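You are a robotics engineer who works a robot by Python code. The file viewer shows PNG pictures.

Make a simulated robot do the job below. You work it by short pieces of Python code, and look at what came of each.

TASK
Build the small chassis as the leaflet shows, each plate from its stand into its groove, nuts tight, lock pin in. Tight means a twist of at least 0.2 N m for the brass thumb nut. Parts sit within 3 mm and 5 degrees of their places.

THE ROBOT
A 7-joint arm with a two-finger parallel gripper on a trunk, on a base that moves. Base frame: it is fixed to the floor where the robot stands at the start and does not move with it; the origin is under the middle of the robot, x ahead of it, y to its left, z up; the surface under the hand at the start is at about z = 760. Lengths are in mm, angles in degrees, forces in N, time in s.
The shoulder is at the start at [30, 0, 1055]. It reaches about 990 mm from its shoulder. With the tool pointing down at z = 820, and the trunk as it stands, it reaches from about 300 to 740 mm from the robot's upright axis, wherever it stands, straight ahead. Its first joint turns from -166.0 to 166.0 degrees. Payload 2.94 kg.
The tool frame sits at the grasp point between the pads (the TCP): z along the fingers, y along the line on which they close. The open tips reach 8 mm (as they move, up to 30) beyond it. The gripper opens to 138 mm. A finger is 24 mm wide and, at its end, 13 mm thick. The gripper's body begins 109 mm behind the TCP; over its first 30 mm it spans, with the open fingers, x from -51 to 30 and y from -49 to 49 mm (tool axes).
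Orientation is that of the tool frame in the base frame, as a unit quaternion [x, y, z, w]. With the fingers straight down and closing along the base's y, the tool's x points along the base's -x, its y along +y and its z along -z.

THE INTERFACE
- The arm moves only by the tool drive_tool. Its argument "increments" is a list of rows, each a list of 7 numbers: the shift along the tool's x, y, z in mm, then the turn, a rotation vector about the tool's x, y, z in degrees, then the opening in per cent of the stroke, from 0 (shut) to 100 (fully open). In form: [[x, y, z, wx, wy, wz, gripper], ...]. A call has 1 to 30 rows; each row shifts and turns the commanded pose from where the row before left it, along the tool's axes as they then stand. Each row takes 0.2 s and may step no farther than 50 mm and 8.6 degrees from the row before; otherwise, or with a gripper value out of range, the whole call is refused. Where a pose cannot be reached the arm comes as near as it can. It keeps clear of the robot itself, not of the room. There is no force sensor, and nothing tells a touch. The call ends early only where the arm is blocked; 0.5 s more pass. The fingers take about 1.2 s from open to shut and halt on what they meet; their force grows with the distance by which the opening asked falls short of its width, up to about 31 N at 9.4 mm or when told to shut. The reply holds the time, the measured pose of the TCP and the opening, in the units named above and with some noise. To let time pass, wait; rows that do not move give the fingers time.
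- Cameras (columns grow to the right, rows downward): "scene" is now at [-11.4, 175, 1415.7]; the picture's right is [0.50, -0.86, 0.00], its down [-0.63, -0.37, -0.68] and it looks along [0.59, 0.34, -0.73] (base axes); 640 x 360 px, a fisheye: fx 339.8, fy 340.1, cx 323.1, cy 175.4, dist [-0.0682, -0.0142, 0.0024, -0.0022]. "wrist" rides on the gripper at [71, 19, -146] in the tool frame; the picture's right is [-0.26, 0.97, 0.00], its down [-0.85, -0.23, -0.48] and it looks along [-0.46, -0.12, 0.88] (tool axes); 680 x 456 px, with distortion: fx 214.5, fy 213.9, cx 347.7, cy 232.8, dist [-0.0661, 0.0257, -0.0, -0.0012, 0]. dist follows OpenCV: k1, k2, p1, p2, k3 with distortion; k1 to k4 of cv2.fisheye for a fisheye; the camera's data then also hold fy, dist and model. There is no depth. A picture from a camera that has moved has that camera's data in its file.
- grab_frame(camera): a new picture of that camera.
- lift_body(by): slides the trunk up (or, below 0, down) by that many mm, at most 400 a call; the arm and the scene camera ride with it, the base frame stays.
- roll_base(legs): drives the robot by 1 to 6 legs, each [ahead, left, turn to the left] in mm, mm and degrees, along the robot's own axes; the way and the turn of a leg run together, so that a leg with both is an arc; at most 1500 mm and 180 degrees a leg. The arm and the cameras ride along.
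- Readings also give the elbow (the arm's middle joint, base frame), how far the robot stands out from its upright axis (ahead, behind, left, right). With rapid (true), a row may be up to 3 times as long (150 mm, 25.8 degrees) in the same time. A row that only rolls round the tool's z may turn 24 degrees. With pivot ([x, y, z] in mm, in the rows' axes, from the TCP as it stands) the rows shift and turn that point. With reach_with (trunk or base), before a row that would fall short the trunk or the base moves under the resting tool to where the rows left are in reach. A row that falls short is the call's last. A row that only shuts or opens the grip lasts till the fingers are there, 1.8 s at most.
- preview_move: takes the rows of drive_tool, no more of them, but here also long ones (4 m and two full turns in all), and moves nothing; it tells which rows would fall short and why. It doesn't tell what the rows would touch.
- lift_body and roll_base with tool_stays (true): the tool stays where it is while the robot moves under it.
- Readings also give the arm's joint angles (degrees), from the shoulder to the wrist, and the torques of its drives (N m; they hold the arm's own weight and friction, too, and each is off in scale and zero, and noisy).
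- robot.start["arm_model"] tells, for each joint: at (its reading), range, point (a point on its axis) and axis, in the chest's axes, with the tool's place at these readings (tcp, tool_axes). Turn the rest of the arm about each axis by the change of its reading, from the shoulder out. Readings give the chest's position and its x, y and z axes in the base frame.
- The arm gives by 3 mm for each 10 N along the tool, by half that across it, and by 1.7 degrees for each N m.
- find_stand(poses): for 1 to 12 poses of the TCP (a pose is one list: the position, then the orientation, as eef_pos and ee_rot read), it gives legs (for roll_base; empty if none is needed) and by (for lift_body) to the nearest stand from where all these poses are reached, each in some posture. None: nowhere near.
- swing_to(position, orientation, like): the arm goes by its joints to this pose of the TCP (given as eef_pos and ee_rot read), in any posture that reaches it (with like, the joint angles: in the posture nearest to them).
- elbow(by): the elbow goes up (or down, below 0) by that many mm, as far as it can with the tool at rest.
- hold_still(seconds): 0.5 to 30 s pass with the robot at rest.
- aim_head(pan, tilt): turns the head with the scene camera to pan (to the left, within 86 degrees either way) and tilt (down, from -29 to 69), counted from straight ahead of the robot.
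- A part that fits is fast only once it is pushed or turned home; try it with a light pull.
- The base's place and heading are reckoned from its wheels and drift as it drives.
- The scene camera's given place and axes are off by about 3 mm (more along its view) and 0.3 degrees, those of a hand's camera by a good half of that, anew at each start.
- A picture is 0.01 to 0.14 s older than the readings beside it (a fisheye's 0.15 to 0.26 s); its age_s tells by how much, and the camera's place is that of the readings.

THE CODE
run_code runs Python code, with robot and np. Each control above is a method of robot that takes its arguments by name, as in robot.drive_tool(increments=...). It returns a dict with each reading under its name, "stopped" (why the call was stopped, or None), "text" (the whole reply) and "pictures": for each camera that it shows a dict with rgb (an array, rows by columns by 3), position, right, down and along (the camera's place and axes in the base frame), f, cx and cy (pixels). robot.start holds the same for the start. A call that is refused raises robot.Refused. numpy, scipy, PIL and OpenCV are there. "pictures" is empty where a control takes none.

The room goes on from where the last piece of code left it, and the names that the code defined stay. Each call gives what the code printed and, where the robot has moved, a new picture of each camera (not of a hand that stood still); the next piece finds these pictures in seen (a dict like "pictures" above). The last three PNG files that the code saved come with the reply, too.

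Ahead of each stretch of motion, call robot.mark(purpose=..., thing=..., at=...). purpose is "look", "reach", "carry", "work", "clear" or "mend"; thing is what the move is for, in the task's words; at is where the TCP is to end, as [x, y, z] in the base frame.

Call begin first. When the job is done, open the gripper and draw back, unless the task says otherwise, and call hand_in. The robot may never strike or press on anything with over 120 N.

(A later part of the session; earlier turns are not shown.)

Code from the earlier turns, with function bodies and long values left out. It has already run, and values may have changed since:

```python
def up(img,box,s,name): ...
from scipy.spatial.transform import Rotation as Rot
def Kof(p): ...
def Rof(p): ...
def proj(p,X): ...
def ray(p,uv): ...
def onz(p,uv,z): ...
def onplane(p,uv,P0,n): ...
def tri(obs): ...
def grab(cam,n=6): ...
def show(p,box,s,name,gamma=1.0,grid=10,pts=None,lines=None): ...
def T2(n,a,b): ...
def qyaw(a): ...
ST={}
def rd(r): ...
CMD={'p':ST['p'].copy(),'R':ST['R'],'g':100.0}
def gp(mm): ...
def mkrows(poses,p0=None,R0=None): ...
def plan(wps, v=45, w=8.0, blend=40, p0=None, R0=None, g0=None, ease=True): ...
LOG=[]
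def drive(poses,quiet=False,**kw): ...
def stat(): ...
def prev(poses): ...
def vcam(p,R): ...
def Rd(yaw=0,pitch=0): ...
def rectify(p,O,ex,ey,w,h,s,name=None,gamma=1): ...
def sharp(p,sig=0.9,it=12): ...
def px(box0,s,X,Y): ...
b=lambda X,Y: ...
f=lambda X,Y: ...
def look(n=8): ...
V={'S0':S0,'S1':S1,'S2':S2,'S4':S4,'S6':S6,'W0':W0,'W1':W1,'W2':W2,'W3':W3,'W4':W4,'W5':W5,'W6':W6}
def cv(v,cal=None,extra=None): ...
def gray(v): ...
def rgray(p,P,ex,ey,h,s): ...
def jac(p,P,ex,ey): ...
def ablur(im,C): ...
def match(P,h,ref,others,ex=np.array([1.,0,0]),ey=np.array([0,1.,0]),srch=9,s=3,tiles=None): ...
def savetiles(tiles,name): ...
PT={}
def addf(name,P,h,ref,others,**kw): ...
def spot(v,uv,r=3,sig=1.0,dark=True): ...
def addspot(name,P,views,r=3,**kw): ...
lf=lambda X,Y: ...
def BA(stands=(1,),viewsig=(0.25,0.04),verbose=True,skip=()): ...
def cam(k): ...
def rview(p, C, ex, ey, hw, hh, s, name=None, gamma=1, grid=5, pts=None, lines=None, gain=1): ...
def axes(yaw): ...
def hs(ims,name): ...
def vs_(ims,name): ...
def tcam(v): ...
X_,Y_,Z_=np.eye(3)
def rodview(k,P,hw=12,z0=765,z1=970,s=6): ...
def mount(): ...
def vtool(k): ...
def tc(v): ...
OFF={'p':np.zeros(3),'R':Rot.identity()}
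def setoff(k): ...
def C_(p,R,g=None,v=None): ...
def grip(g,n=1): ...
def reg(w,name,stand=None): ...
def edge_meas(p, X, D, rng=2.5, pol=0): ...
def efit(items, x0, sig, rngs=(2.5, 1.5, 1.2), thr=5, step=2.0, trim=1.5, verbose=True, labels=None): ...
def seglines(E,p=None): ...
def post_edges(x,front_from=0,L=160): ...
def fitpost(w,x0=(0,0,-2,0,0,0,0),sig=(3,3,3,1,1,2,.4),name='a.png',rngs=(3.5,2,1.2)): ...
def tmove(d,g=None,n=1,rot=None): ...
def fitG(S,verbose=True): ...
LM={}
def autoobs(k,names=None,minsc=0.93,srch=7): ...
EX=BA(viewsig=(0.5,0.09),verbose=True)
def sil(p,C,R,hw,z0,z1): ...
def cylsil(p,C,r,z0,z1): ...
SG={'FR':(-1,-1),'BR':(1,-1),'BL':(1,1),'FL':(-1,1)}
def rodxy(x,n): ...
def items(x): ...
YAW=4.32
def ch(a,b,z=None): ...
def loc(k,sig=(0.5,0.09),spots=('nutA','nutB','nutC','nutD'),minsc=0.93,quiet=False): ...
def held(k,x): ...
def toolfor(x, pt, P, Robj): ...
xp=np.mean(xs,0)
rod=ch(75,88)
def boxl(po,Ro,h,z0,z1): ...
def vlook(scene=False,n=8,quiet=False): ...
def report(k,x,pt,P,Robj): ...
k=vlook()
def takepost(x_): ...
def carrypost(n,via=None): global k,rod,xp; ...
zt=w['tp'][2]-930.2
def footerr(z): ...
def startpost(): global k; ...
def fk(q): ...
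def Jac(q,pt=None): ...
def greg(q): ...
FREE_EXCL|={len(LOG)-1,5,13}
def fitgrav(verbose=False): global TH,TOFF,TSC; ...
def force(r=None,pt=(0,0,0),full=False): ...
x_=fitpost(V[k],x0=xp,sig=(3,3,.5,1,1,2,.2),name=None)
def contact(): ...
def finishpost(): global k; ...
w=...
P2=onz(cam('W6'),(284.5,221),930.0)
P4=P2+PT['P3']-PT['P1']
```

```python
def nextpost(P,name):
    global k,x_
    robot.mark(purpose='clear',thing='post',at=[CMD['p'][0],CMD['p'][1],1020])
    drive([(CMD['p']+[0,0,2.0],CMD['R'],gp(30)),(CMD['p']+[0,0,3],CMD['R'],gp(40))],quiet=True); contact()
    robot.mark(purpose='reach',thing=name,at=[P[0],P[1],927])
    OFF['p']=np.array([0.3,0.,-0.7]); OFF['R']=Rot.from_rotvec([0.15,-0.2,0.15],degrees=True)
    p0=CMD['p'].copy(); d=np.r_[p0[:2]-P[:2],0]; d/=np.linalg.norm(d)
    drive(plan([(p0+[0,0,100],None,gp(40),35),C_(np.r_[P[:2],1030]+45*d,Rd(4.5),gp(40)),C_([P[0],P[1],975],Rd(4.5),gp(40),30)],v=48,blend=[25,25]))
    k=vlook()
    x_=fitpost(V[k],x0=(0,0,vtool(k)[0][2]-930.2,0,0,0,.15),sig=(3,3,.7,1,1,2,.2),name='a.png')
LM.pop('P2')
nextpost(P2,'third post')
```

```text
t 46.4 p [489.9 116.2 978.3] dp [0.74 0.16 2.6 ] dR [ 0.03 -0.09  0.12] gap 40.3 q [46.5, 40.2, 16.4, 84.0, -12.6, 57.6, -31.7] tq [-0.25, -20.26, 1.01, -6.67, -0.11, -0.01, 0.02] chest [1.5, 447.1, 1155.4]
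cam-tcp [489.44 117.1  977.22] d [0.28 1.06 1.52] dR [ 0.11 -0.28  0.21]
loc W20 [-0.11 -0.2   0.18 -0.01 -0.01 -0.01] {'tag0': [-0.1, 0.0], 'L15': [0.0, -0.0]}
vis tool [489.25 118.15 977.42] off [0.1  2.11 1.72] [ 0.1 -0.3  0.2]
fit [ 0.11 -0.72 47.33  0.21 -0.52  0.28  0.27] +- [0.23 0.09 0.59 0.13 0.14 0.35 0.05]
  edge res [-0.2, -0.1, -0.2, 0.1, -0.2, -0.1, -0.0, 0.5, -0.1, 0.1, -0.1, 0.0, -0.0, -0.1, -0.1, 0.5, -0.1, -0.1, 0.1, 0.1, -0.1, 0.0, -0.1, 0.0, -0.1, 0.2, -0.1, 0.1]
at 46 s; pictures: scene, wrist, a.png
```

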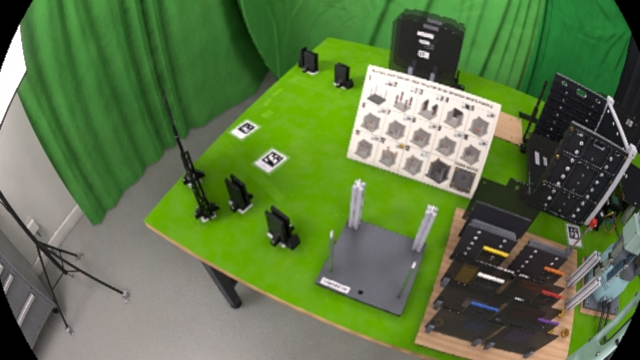

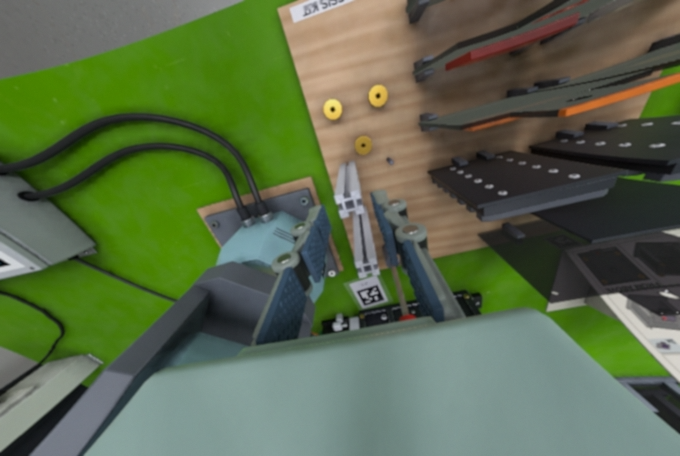

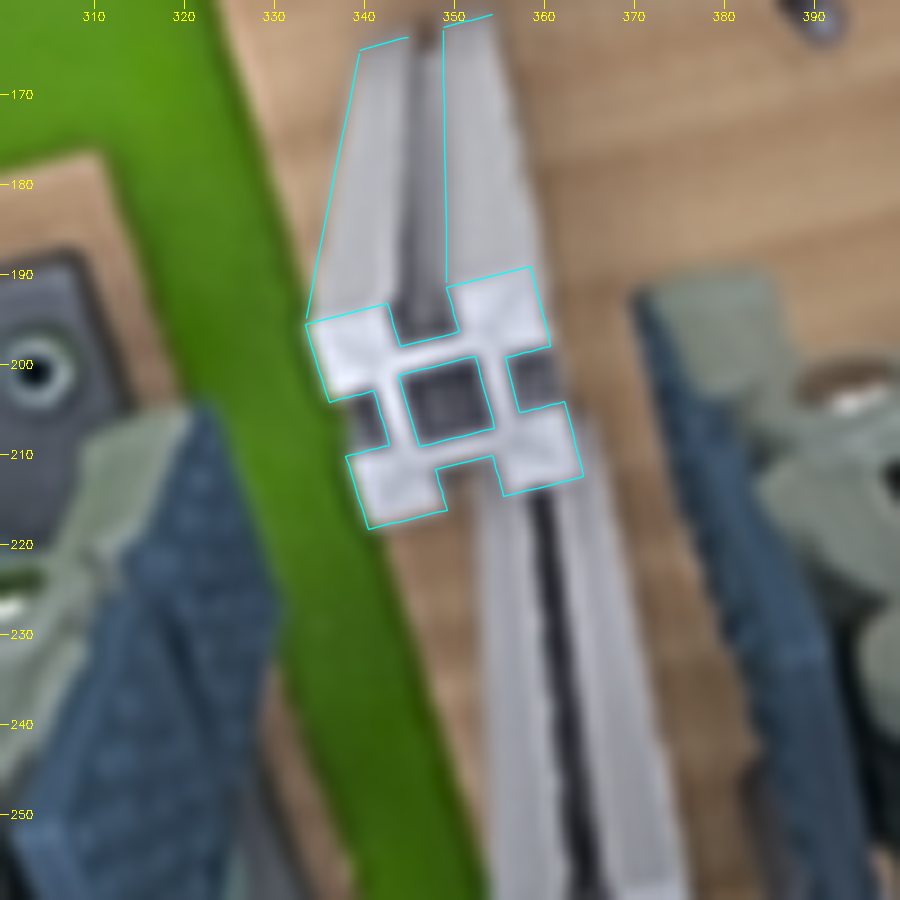

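```python
def carrypost(n,zc=1158):
    global rod,xp,k
    rod=ch(SG[n][0]*75,SG[n][1]*88); robot.mark(purpose='carry',thing='post',at=[rod[0],rod[1],936])
    p0=CMD['p'].copy(); OFF['p']=np.array([0.3,1.2,0.0]); OFF['R']=Rot.from_rotvec([0.0,-0.3,0.0],degrees=True)
    d=np.r_[rod[:2]-p0[:2],0]; d/=np.linalg.norm(d)
    drive(plan([(np.r_[p0[:2],zc],None,0),C_(np.r_[rod[:2],zc]-d*30,Rd(YAW),0),C_([rod[0],rod[1],1128],Rd(YAW),0,25)],v=46,blend=[25,15]))
    k=vlook(scene=True); xp=fitpost(V[k],x0=(0,0,zt,0,0,0,.12),sig=(3,3,.3,1,1,2,.2),name='a.png'); report(k,xp,[0,0,160],[rod[0],rod[1],954],Rd(YAW))
w=takepost(x_); zt=w['tp'][2]-930.2; print('zt',zt)
assert 23<ST['gap']<25
carrypost('FL')
```

```text
post [489.28 117.39 930.09]
t 48.2 p [488.6 115.3 925. ] dp [-0.59  0.02 -0.58] dR [-0.02 -0.19  0.17] gap 24.0 q [45.7, 44.7, 15.1, 85.3, -13.6, 51.9, -31.1] tq [0.08, -20.68, 1.41, -6.62, -0.04, 0.07, -0.04] chest [1.6, 447.1, 1155.4]
cam-tcp [489.87 115.04 924.71] d [ 0.68 -0.24 -0.88] dR [ 0.21 -0.24  0.23]
zt -5.4942357062203655
t 53.3 p [ 317.2  792.9 1129.8] dp [-0.3  0.2  1.8] dR [-0.12 -0.19  0.15] gap 24.0 q [-6.9, 18.8, 53.8, 99.2, -15.9, 70.2, 60.0] tq [0.34, -11.55, 2.61, -7.49, 0.1, -0.03, -0.07] chest [0.3, 447.3, 1154.7]
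cam-tcp [ 317.82  793.9  1129.39] d [0.32 1.2  1.39] dR [ 0.06 -0.22  0.28]
loc W21 [-0.54  0.55  0.37 -0.06 -0.   -0.06] {'tag0': [-0.1, 0.1], 'tag1': [-0.0, -0.0], 'tag2': [0.0, 0.1], 'hole': [0.0, -0.1], 'lab1': [-0.0, -0.0], 'L12': [0.0, -0.1], 'L14': [0.1, 0.0]}
vis tool [ 317.17  795.53 1129.77] off [-0.33  2.83  1.77] [ 0.   -0.22  0.22]
fit [-0.2  -0.   -5.22  0.05  0.14  0.2   0.14] +- [0.15 0.06 0.27 0.09 0.1  0.29 0.04]
  edge res [-1.0, -0.9, -0.4, 0.3, -0.2, 0.3, -0.3, -0.1, -0.2, 0.1, -0.1, -0.1, 0.2, -0.0, -0.5, 0.6, -0.3, -0.3, -0.2, -0.0, -0.1, 0.1, -0.2, -0.0, -0.2, 0.5, 0.1, 0.1]
err (chassis axes) [-0.91  1.55 20.99] tilt [-0.04  0.22  0.02]
at 53 s; pictures: scene, wrist, a.png
```

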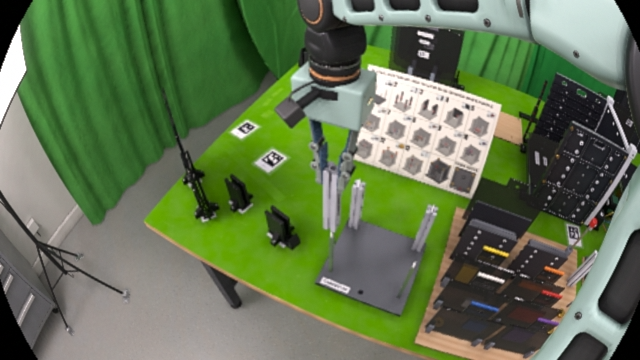

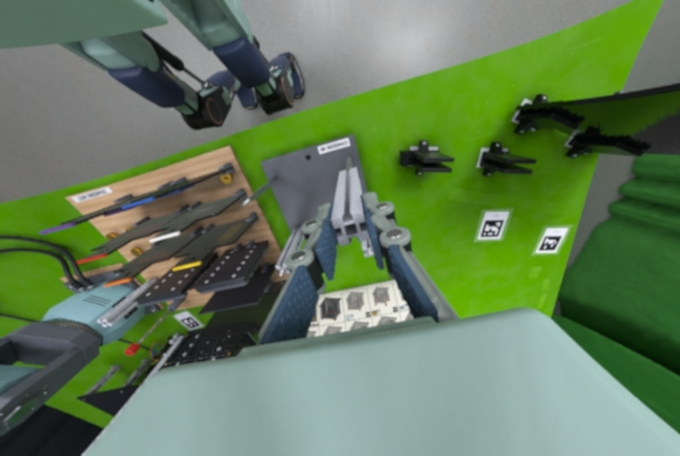

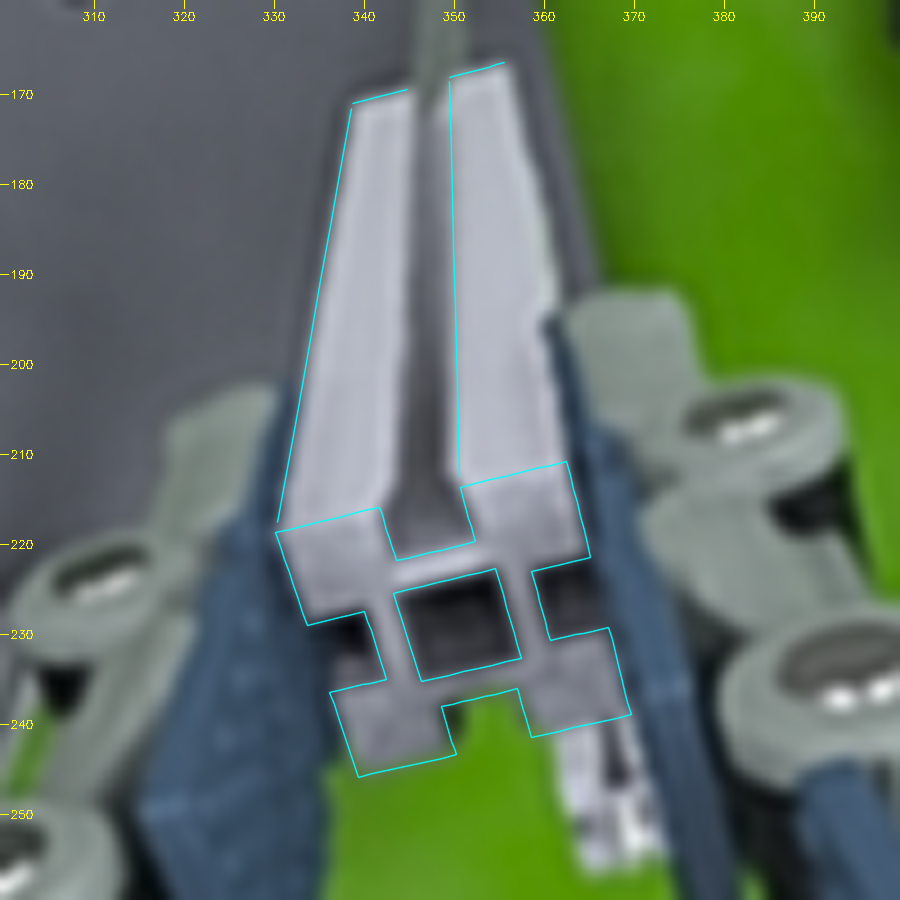

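```python
def startpost():
    global k
    d,t=footerr(957)
    drive(plan([(CMD['p']-d,None,None)],v=12)); k=vlook(quiet=True); d,t=footerr(925)
    if np.hypot(*d[:2])>1.5: print('not centred'); return False
    drive(plan([(CMD['p']-d*[0.7,0.7,1],None,None)],v=10)); contact(); k=vlook(quiet=True); d,t=footerr(925); w=force(pt=(0,0,158))
    return abs(d[2])<3 and w[2]<4
ok=startpost(); print(ok)
if ok: d,w=finishpost()
```

```text
err (chassis axes) [-0.91  1.55 17.99] tilt [-0.04  0.22  0.02]
t 54.3 p [ 319.1  790.9 1109.9] dp [ 0.57 -0.32 -0.11] dR [-0.12 -0.19  0.15] gap 24.0 q [-7.3, 19.8, 52.9, 101.3, -16.9, 67.5, 60.4] tq [-0.34, -11.2, 2.17, -7.33, -0.1, -0.08, 0.0] chest [0.2, 447.3, 1154.7]
cam-tcp [ 319.06  791.25 1111.13] d [0.53 0.03 1.13] dR [-0.05 -0.24  0.23]
vis tool [ 318.6   793.26 1111.08] off [0.07 2.03 1.08] [ 0.   -0.2   0.24]
err (chassis axes) [ 0.28 -0.82 31.3 ] tilt [-0.04  0.24  0.04]
t 55.6 p [ 318.3  791.6 1076.9] dp [ 0.01 -0.18 -1.8 ] dR [-0.12 -0.19  0.15] gap 24.0 q [-8.8, 21.9, 51.3, 104.5, -18.9, 62.8, 62.1] tq [-0.31, -11.52, 2.32, -7.61, -0.08, 0.07, -0.02] chest [0.3, 447.4, 1154.7]
cam-tcp [ 318.9   791.86 1076.93] d [ 0.61  0.08 -1.77] dR [ 0.   -0.25  0.28]
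vis tool [ 318.02  793.35 1077.59] off [-0.27  1.57 -1.12] [ 0.03 -0.25  0.23]
err (chassis axes) [-0.16 -0.63 -2.19] tilt [-0.02  0.19  0.03]
force on tool (chassis axes) [-0.5  0.1 -0.9] moment [ 0.1  -0.1   0.02] dtq [-0.38  0.88 -0.35 -0.71 -0.15  0.12  0.02]
True
t 57.6 p [317.4 791.6 933.1] dp [-0.49 -0.73  1.7 ] dR [ 0.11 -0.18  0.27] gap 24.0 q [-17.6, 35.2, 41.0, 112.5, -32.5, 44.5, 72.7] tq [-0.31, -11.09, 1.97, -3.67, -0.05, 0.03, -0.01] chest [0.0, 447.0, 1155.1]
force on tool (chassis axes) [-0.6 -0.5  9.1] moment [ 0.22 -0.06  0.02] dtq [-0.38  4.5  -1.24  1.39 -0.11  0.1   0.03]
cam-tcp [317.89 792.6  933.45] d [0.   0.27 2.05] dR [ 0.11 -0.44  0.34]
vis tool [317.4  793.61 933.04] off [-0.5   1.28  1.64] [ 0.07 -0.37  0.28]
err (chassis axes) [-0.43 -0.23  0.26] tilt [0.01 0.07 0.08]
at 58 s; pictures: scene, wrist
```

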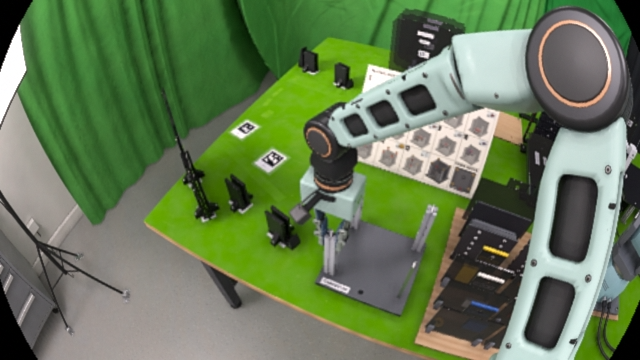

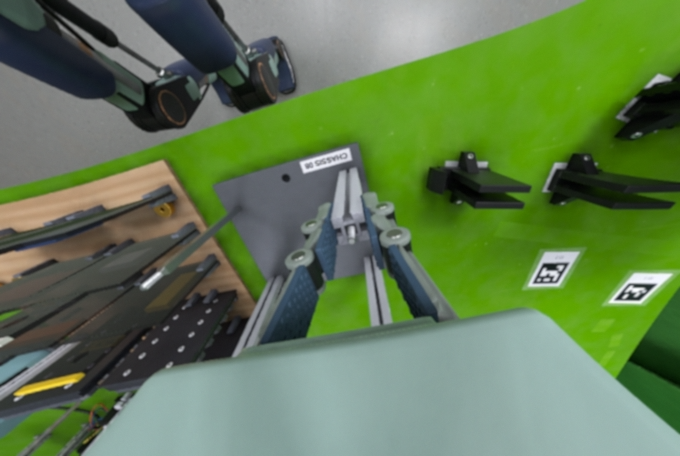

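```python
nextpost(np.array([569.0,123.5,930]),'fourth post')
```

```text
t 63.1 p [566.8 125.  976. ] dp [-1.9  1.5  0.3] dR [ 0.14 -0.09 -0.22] gap 40.2 q [48.0, 52.9, 33.0, 66.3, -28.0, 68.3, -19.9] tq [0.6, -22.59, 3.46, -6.52, -0.11, -0.03, 0.0] chest [0.2, 447.4, 1154.9]
cam-tcp [567.08 123.71 976.1 ] d [-1.62  0.21  0.4 ] dR [ 0.05 -0.34 -0.22]
loc W25 [-0.21  0.49 -0.2   0.1   0.08  0.07] {'tag0': [0.1, -0.0]}
vis tool [566.59 125.85 975.77] off [-2.11  2.35  0.07] [ 0.15 -0.26 -0.15]
fit [ 0.41 -3.5  45.76 -0.04 -1.26 -0.64  0.26] +- [0.25 0.1  0.65 0.15 0.15 0.56 0.07]
  edge res [None, None, 0.2, None, 0.0, None, 0.6, 0.1, None, None, -0.2, 0.0, None, None, -0.8, 0.5, None, -0.2, -0.2, 0.3, None, None, -0.0, 0.0, -0.5, 0.2, 0.2, 0.0]
at 63 s; pictures: scene, wrist, a.png
```

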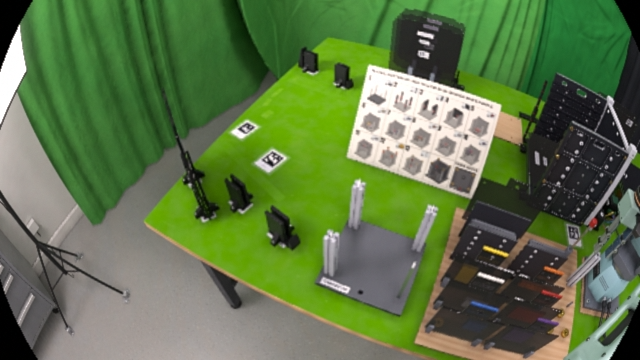

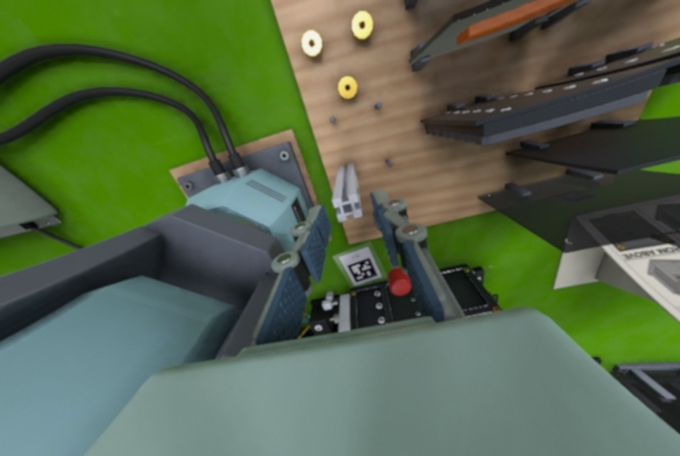

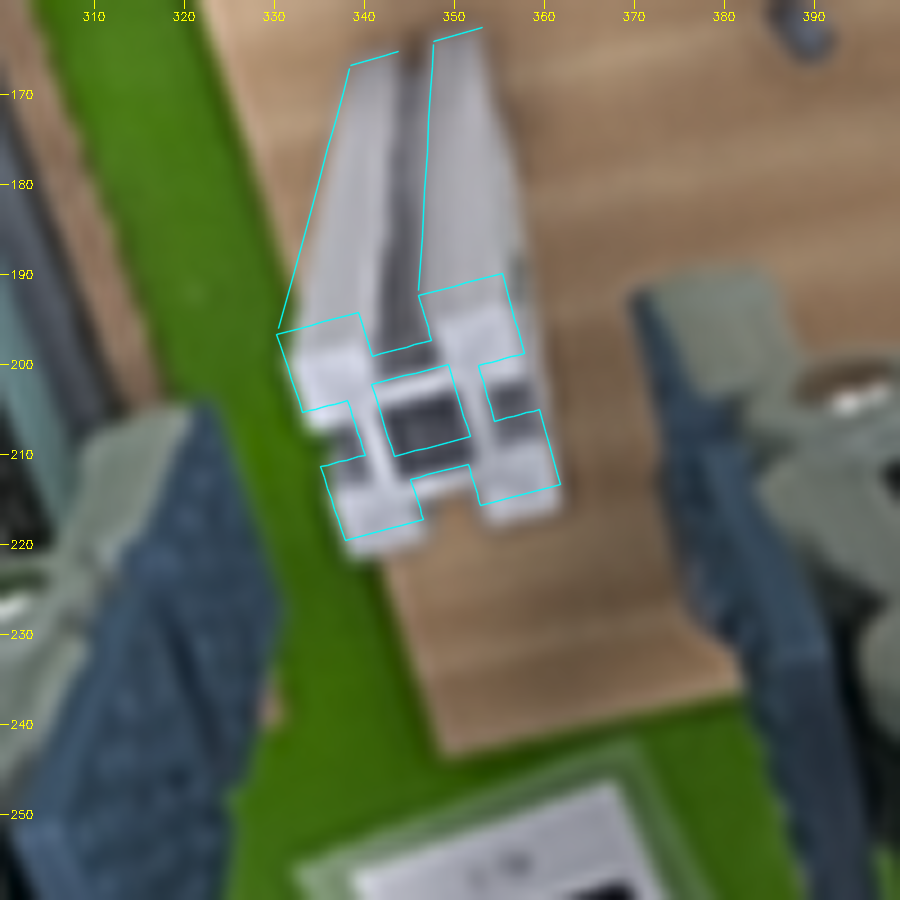

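```python
x_=fitpost(V[k],x0=(-2,-3,45.6,0,-0.5,0,.15),sig=(3,3,.7,1,1,2,.2),name='b.png')
assert abs(x_[0]+2)<1 and abs(x_[1]+3)<1
w=takepost(x_); zt=w['tp'][2]-930.2; print('zt',zt); force()
assert 23<ST['gap']<25
carrypost('FR')
```

```text
fit [-2.45 -3.58 45.68  0.23 -0.23 -0.29  0.25] +- [0.24 0.09 0.59 0.11 0.14 0.37 0.05]
  edge res [-0.2, 0.2, -0.3, -0.3, -0.2, 0.0, 0.2, -0.0, -0.1, 0.2, -0.0, 0.2, -0.1, -0.1, -0.2, 0.4, -0.0, 0.0, 0.1, 0.2, -0.2, 0.2, -0.1, -0.1, -0.2, 0.3, 0.1, 0.1]
post [569.35 122.46 930.1 ]
t 65.0 p [570.8 119.9 927.5] dp [-0.66 -0.21  0.27] dR [ 0.26 -0.03 -0.18] gap 23.9 q [47.1, 57.4, 31.2, 65.8, -29.1, 64.4, -20.3] tq [0.07, -23.06, 3.57, -6.87, 0.0, 0.04, -0.04] chest [0.3, 447.3, 1154.9]
cam-tcp [570.24 118.86 926.75] d [-1.22 -1.25 -0.48] dR [ 0.15 -0.14  0.04]
zt -3.4509680378690746
force on tool (chassis axes) [-0.3  0.1 -0.5] moment [-0.07 -0.05  0.01] dtq [-0.    0.31  0.36 -0.4   0.06  0.02  0.  ]
t 70.1 p [ 329.1  617.4 1127.3] dp [-1.66  0.2  -0.7 ] dR [-0.01 -0.07 -0.19] gap 23.9 q [7.9, -4.4, 36.0, 118.7, 3.0, 65.1, 22.3] tq [0.06, -6.27, -1.04, -7.51, 0.09, 0.01, -0.07] chest [0.5, 447.9, 1154.9]
cam-tcp [ 329.32  618.38 1127.55] d [-1.45  1.18 -0.45] dR [-0.01 -0.18 -0.25]
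loc W26 [-0.34 -0.68  0.17  0.05 -0.    0.08] {'tag0': [-0.1, -0.0], 'tag1': [-0.1, 0.1], 'tag2': [0.1, 0.0], 'hole': [-0.2, -0.0], 'lab1': [-0.1, 0.0], 'L11': [-0.1, 0.0], 'L14': [0.2, -0.0], 'L15': [0.1, -0.1]}
vis tool [ 328.9   619.24 1127.72] off [-1.86  2.03 -0.28] [ 0.04 -0.18 -0.16]
fit [ 0.85 -0.32 -3.05 -0.35  0.21  0.38  0.14] +- [0.14 0.05 0.27 0.09 0.1  0.29 0.03]
  edge res [-0.7, -0.9, -0.1, 0.2, -0.2, 0.2, -0.2, -0.0, -0.1, 0.1, -0.1, 0.0, -0.1, 0.1, -0.4, -0.1, -0.2, -0.2, -0.1, 0.0, -0.1, 0.2, -0.2, 0.0, -0.2, 0.4, 0.1, 0.1]
err (chassis axes) [-3.83  1.82 16.78] tilt [ 0.41  0.32 -0.55]
at 70 s; pictures: scene, wrist, b.png, a.png
```

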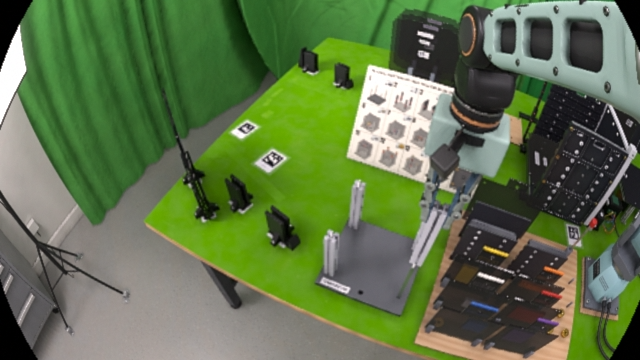

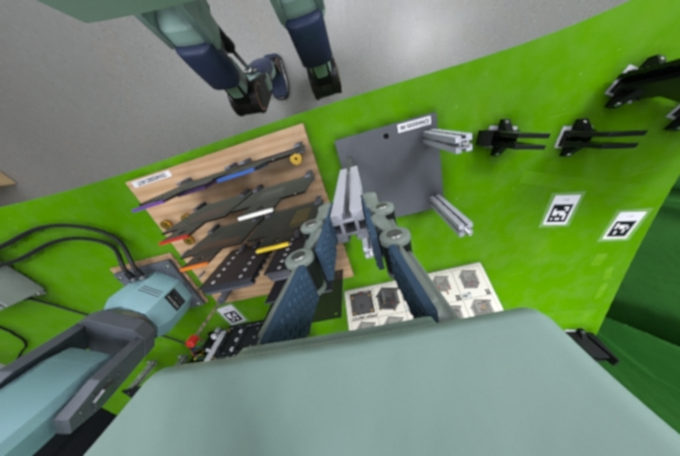

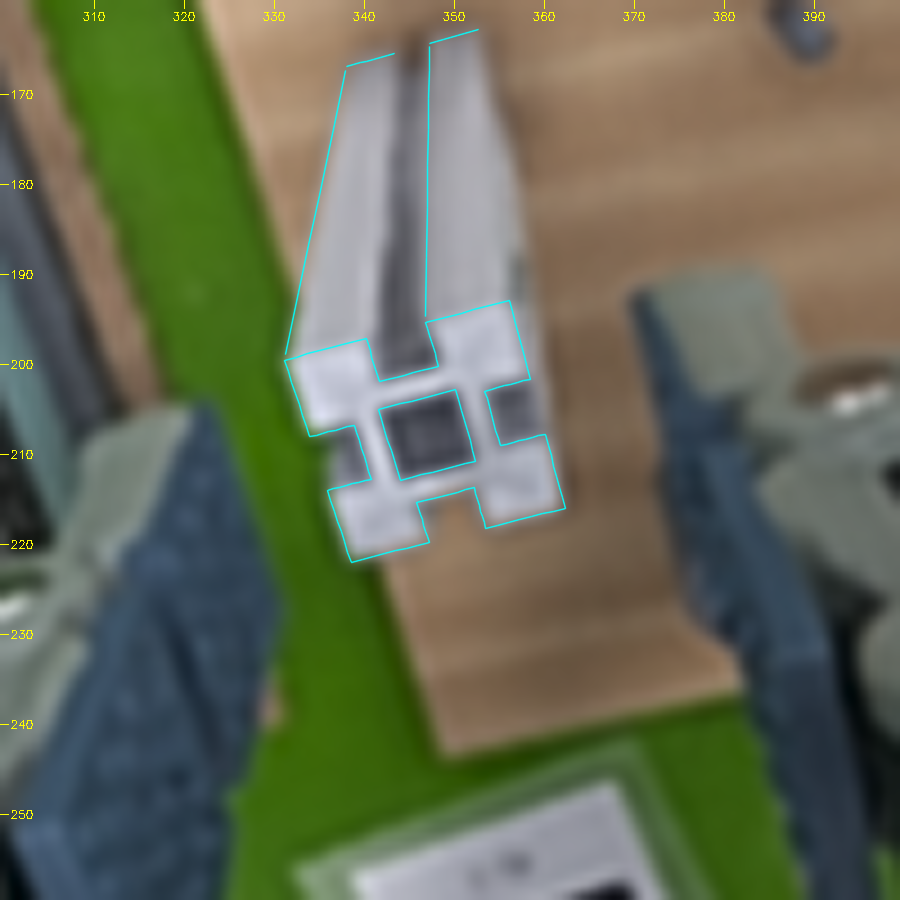

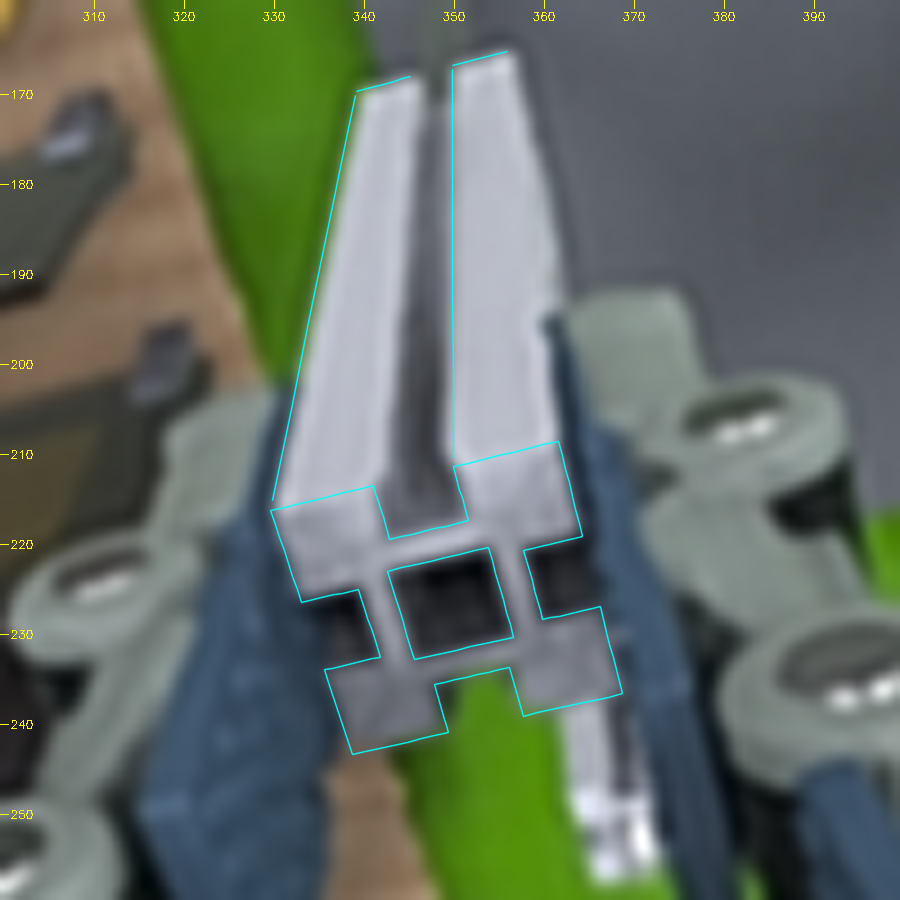

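```python
def corr(k,x,pt,P,Robj,gr=0.7,gp_=1.0):
    # commanded pose that removes the seen error of the held point (part of the turn only, because of the wrist's play)
    po,Ro=held(k,x); c=po+Ro.apply(pt); dR=Rot.from_rotvec(gr*(Robj*Ro.inv()).as_rotvec()); p,R=vtool(k)
    pn=c+dR.apply(p-c)+(np.asarray(P)-c)*gp_
    cp,cR=V[k]['cmd']; return cp+(pn-p),dR*cR
p,R=corr(k,xp,[0,0,160],[rod[0],rod[1],957],Rd(YAW))
drive(plan([(p,R,None)],v=10)); k=vlook(quiet=True); d,t=footerr(925)
if np.hypot(*d[:2])<1.5:
    drive(plan([(CMD['p']-d*[0.7,0.7,1],None,None)],v=10)); contact(); k=vlook(quiet=True); d,t=footerr(925); w=force(pt=(0,0,158))
    if abs(d[2])<3 and w[2]<4: d,w=finishpost()
```

```text
t 70.9 p [ 333.   615.6 1112.9] dp [-1.05 -0.82 -1.33] dR [-0.08 -0.07 -0.  ] gap 23.9 q [7.7, -2.6, 36.3, 119.6, 1.4, 62.7, 23.0] tq [0.2, -7.32, -0.48, -7.35, 0.1, -0.03, -0.05] chest [0.7, 447.9, 1154.9]
cam-tcp [ 334.08  616.16 1112.73] d [ 0.03 -0.26 -1.51] dR [-0.01 -0.1  -0.02]
vis tool [ 333.99  617.23 1113.09] off [-0.06  0.81 -1.14] [-0.06 -0.18 -0.03]
err (chassis axes) [ 1.67 -1.64 31.15] tilt [ 0.02  0.11 -0.03]
at 71 s; pictures: scene, wrist
```

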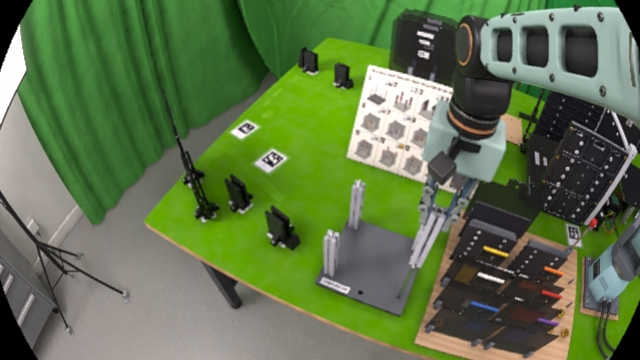

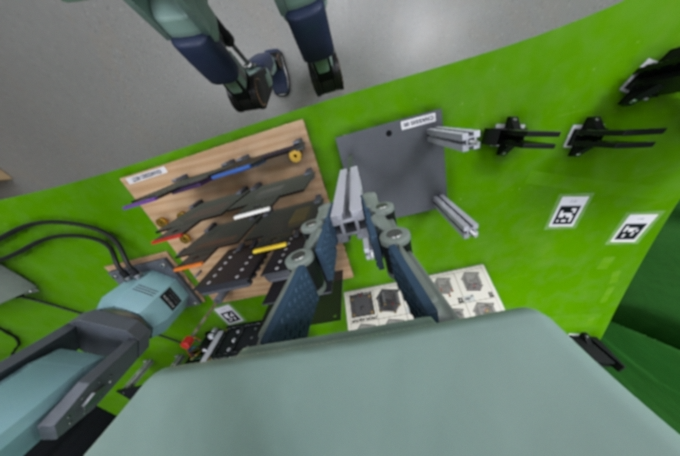

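```python
drive([(CMD['p']-np.r_[d[:2],0]+[-0.1,-0.3,0],CMD['R'],0.0)]); k=vlook(quiet=True); d,t=footerr(925)
if np.hypot(*d[:2])<1.5:
    drive(plan([(CMD['p']-d*[0.5,0.5,1],None,None)],v=10)); contact(); k=vlook(quiet=True); d,t=footerr(925); w=force(pt=(0,0,158))
    if abs(d[2])<3 and w[2]<4: d,w=finishpost()
```

```text
t 71.3 p [ 333.3  617.  1113.3] dp [ 1.14 -0.63 -0.93] dR [-0.19 -0.07 -0.12] gap 23.9 q [7.5, -2.9, 36.4, 119.9, 1.5, 62.6, 23.3] tq [-0.21, -6.66, -0.53, -7.56, -0.09, 0.12, -0.03] chest [0.4, 448.0, 1154.9]
cam-tcp [ 331.28  617.91 1113.69] d [-0.88  0.28 -0.54] dR [-0.07 -0.23 -0.08]
vis tool [ 331.61  618.63 1113.34] off [-0.55  1.   -0.9 ] [-0.1  -0.26 -0.07]
err (chassis axes) [-0.37 -0.19 31.39] tilt [-0.03  0.03 -0.08]
t 72.8 p [ 331.8  617.  1081.6] dp [-0.54 -0.74 -1.24] dR [-0.19 -0.19 -0.12] gap 23.9 q [6.9, -0.1, 36.9, 123.1, -0.4, 57.0, 25.4] tq [-0.15, -7.02, -0.11, -7.5, 0.59, -0.2, -0.06] chest [0.6, 447.7, 1154.9]
cam-tcp [ 331.43  616.52 1082.59] d [-0.91 -1.22 -0.26] dR [-0.14 -0.44 -0.1 ]
vis tool [ 331.84  618.65 1081.86] off [-0.5   0.91 -0.99] [-0.15 -0.43 -0.02]
err (chassis axes) [ 0.31 -0.38 -0.09] tilt [-0.1  -0.14 -0.02]
force on tool (chassis axes) [ 0.1 -1.3 -1.1] moment [-0.13 -0.08  0.01] dtq [-0.22  0.03  0.03 -0.65  0.59 -0.2  -0.02]
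t 74.7 p [331.4 616.6 934.5] dp [-1.   -1.26  1.06] dR [ 0.16 -0.29 -0.12] gap 23.9 q [-4.2, 18.7, 28.3, 132.6, -17.4, 31.8, 41.2] tq [-0.54, -7.32, 0.65, -3.02, 0.22, 0.26, -0.08] chest [0.5, 447.8, 1154.7]
force on tool (chassis axes) [ 0.3 -0.7  7.5] moment [ 0.09 -0.24 -0.02] dtq [-0.61  3.98 -0.28  1.32  0.2   0.28 -0.04]
cam-tcp [330.95 617.54 935.39] d [-1.45 -0.32  1.96] dR [ 0.08 -0.41 -0.04]
vis tool [331.61 618.13 935.52] off [-0.79  0.27  2.08] [ 0.03 -0.53 -0.02]
err (chassis axes) [ 0.34 -0.4   0.57] tilt [ 0.08 -0.24 -0.02]
at 75 s; pictures: scene, wrist
```

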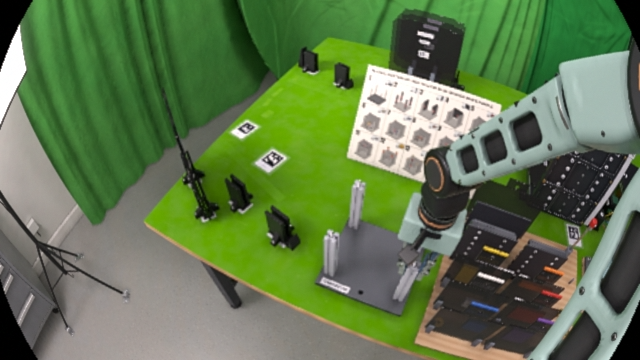

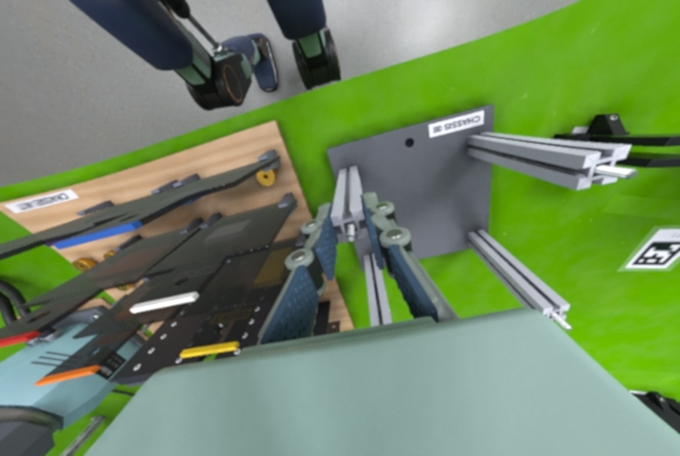

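```python
KY=4.5; kx,ky,kz=axes(KY); K0=np.array([520,400,0.])
def kit(a,b,z): return K0+a*kx+b*ky+[0,0,z]
for kk in ['W5','W15','W20','W25','W6','W7']:
    if kk not in EX or True: pass
ims=[rview(sharp(cam(kk),.9,12),kit(-3,-10,929),-ky,kx,165,28,5,None,0.6,10) for kk in ['W5','W6','W15','W16','W20']]
vs_(ims,'a.png')
show(sharp(V['W15'],.9,12),(370,80,680,200),5,'b.png',0.55,10)
show(sharp(V['W19'],.9,12),(60,180,310,330),6,'c.png',0.5,10)
```

```text
at 75 s; pictures: a.png, b.png, c.png
```

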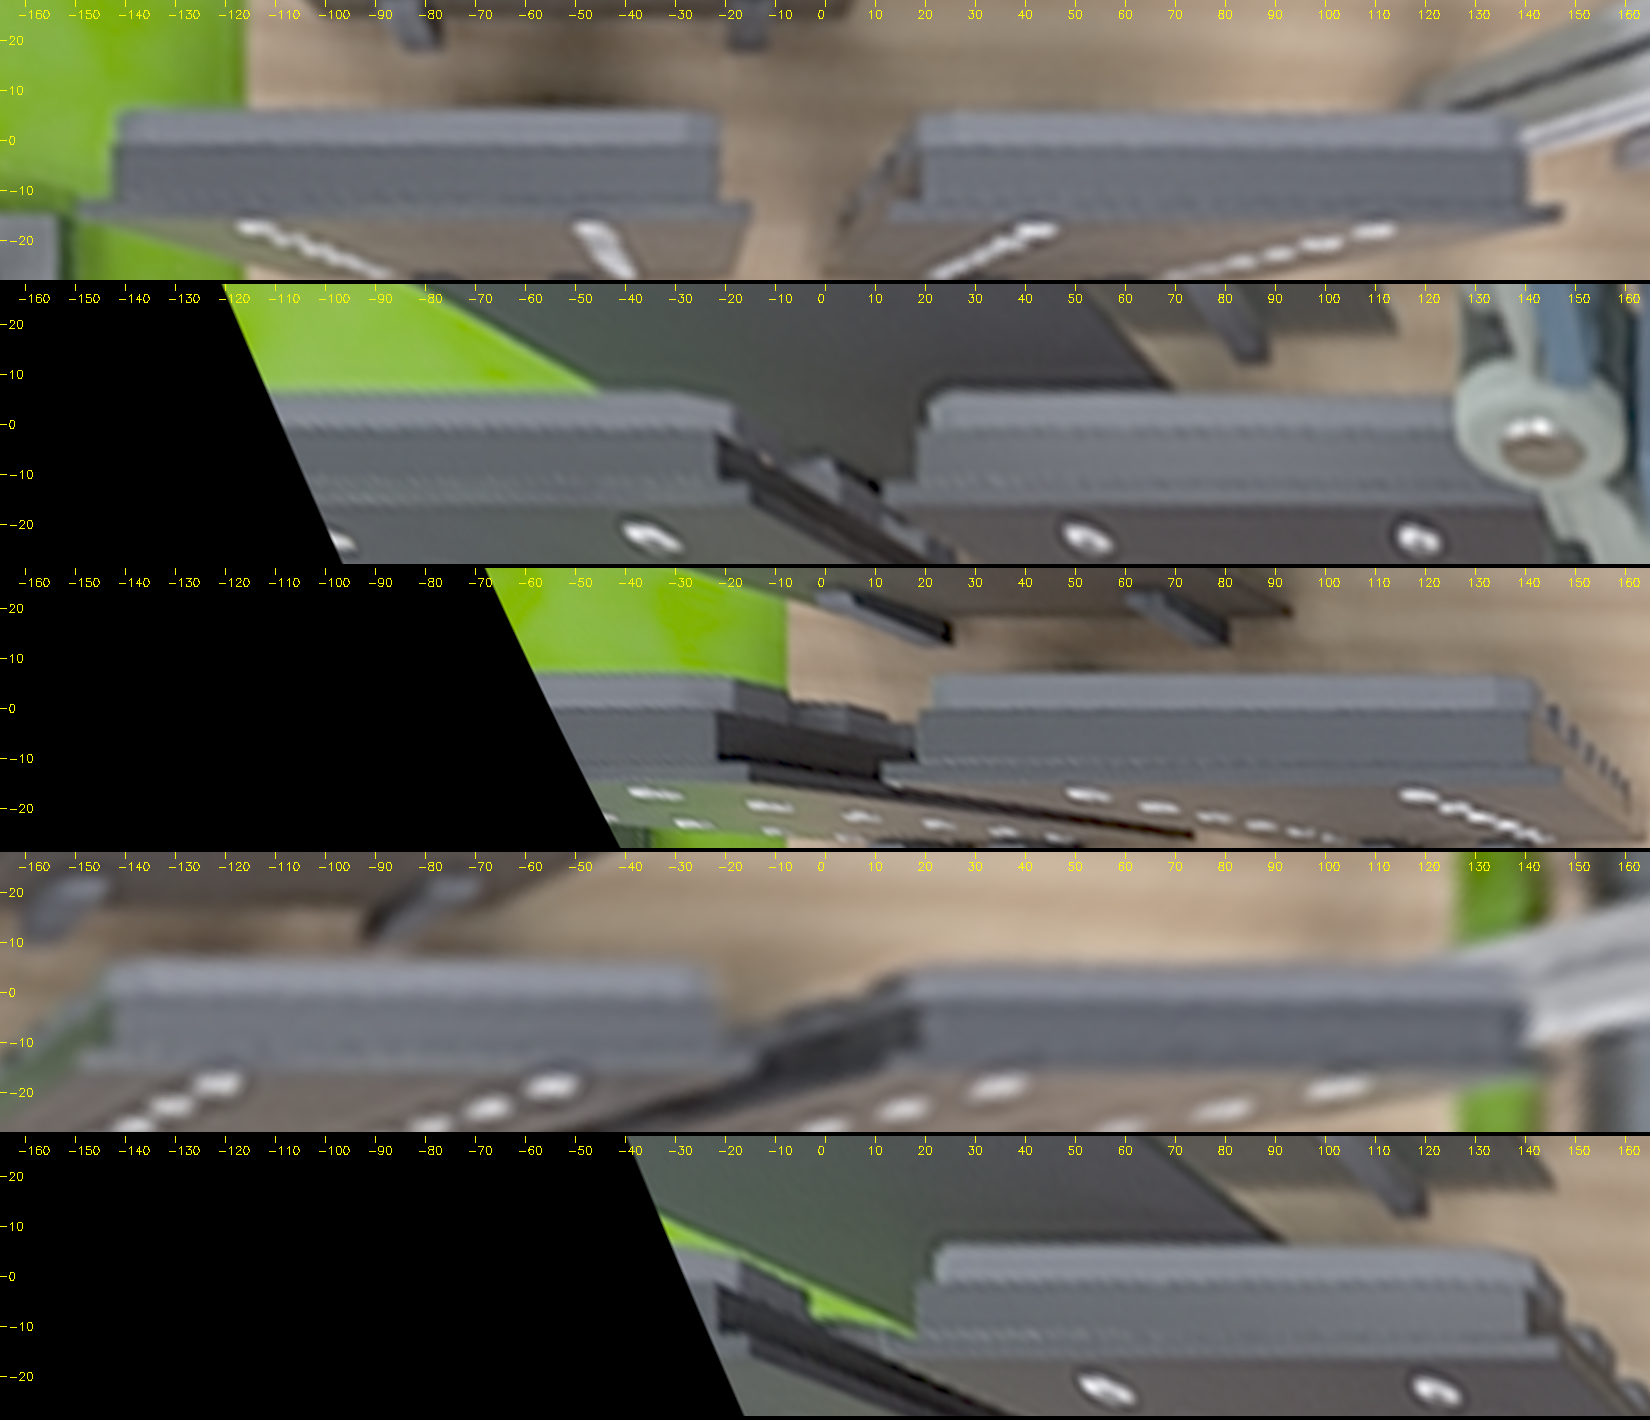

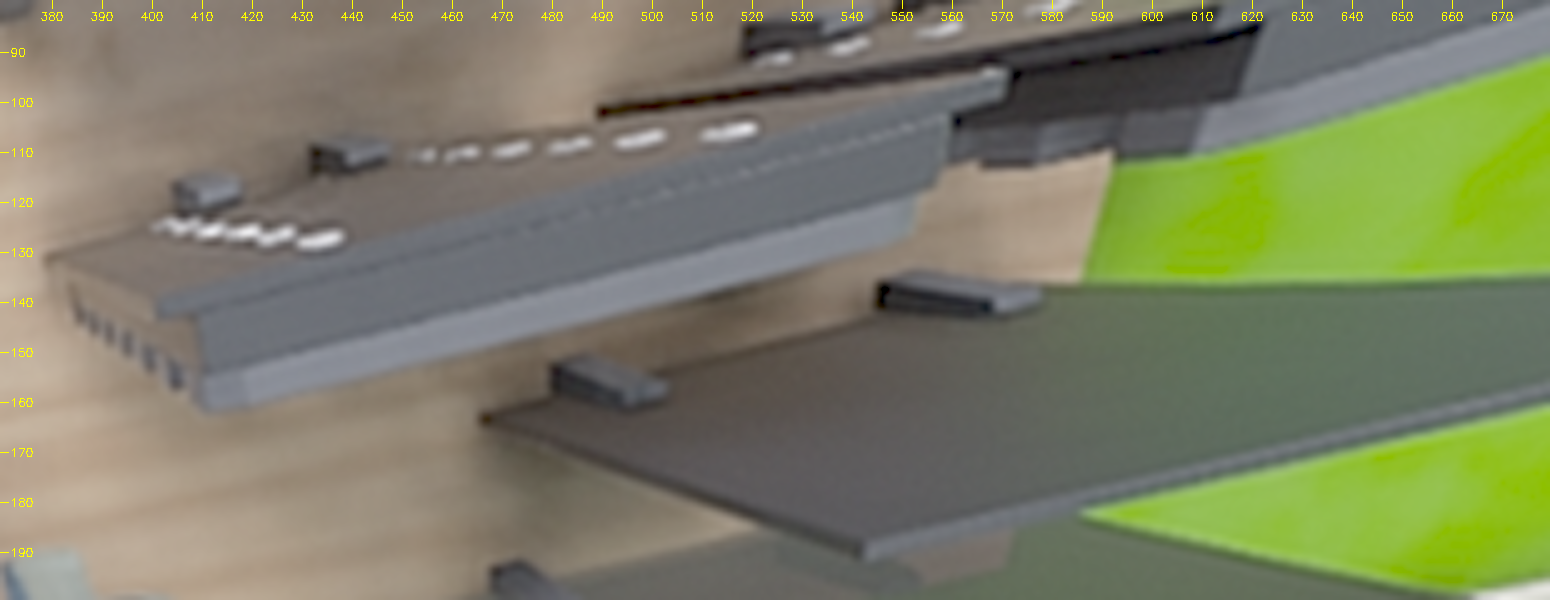

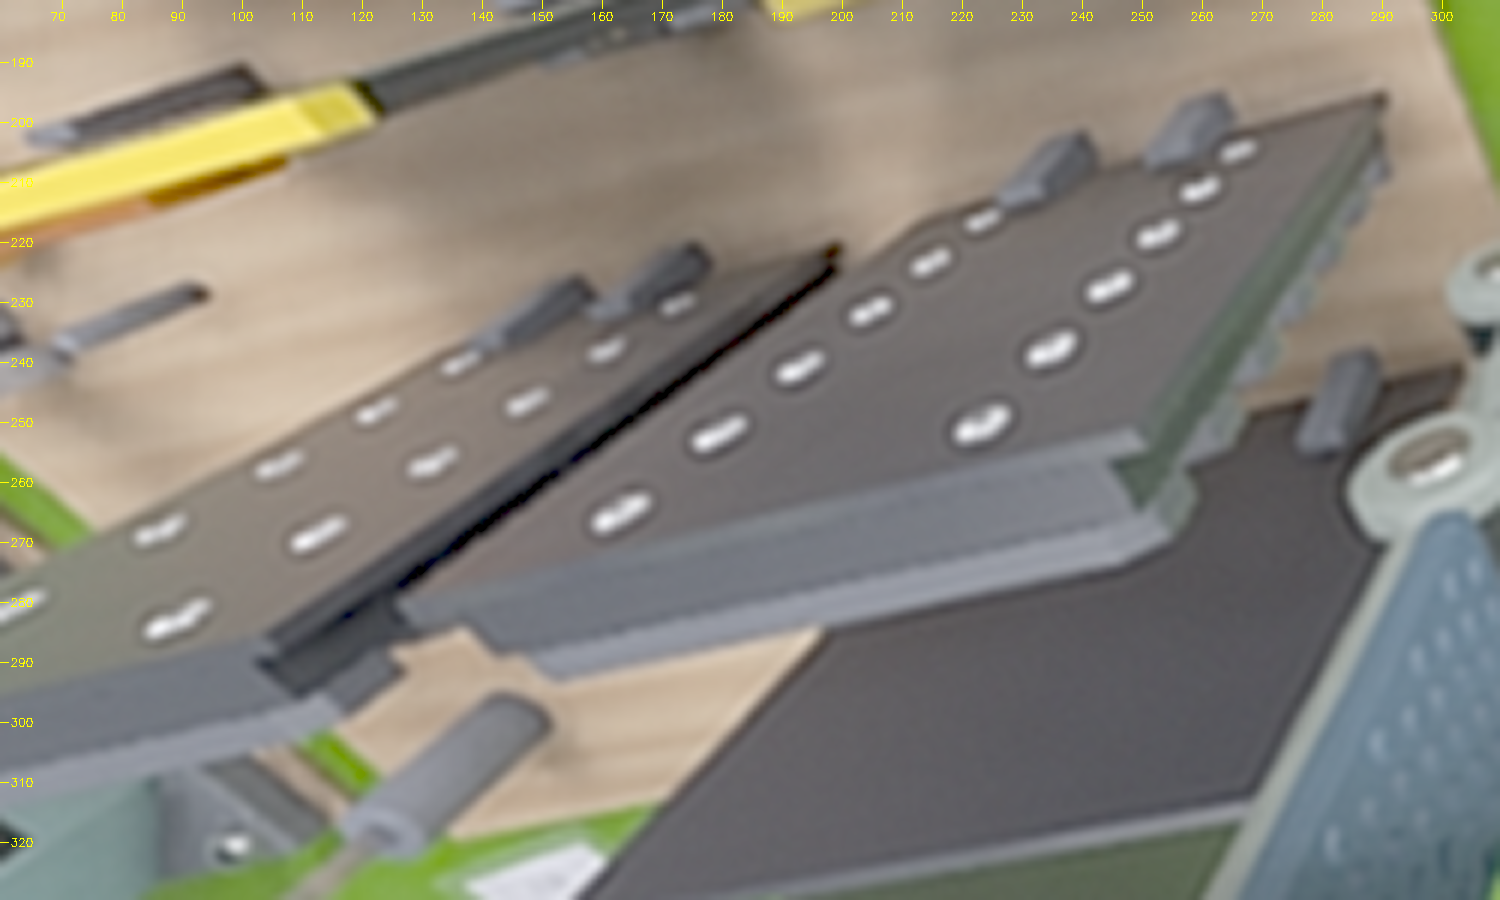

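```python
OFF0=np.array([0.1,1.3,-0.5]); OFFR0=Rot.from_rotvec([0.0,-0.25,0.05],degrees=True)
def resetoff(): OFF['p']=OFF0.copy(); OFF['R']=OFFR0
robot.mark(purpose='clear',thing='fourth post',at=[CMD['p'][0],CMD['p'][1],1020])
drive([(CMD['p']+[0,0,2.0],CMD['R'],gp(30)),(CMD['p']+[0,0,3],CMD['R'],gp(40))],quiet=True); contact()
resetoff()
tA=kit(-7.5,72-12,926)
robot.mark(purpose='reach',thing='left side wall',at=tA.tolist())
p0=CMD['p'].copy()
ps=plan([(p0+[0,0,100],None,gp(40),35),C_(tA+[-12,10,100],Rd(KY+90),gp(42)),C_(tA+[0,0,55],Rd(KY+90),gp(42),20)],v=45,blend=[25,15])
drive(ps); k=vlook(scene=True)
rview(sharp(tc(V[k]),.9,10),[-12,0,51],-X_,-Y_,85,30,9,'a.png',0.6,10);
show(sharp(V[k],.9,8),(280,80,420,330),5,'b.png',0.6,10)
```

```text
t 79.4 p [508.  456.1 980.1] dp [ 0.28 -1.83 -1.4 ] dR [-0.18  0.07 -0.32] gap 40.3 q [24.7, 31.0, 33.5, 104.9, -21.7, 50.8, -75.4] tq [-0.47, -14.9, 2.13, -6.45, -0.09, -0.03, 0.01] chest [1.7, 446.9, 1154.8]
cam-tcp [505.58 455.98 978.83] d [-2.14 -1.95 -2.67] dR [-0.01  0.   -0.38]
loc W31 [ 0.05  0.89  0.34  0.22  0.04 -0.04] {'lab1': [-0.0, 0.1], 'L5': [2.7, 0.0]}
vis tool [504.28 457.35 979.45] off [-3.44 -0.58 -2.05] [ 0.21  0.04 -0.42]
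at 79 s; pictures: scene, wrist, a.png, b.png
```

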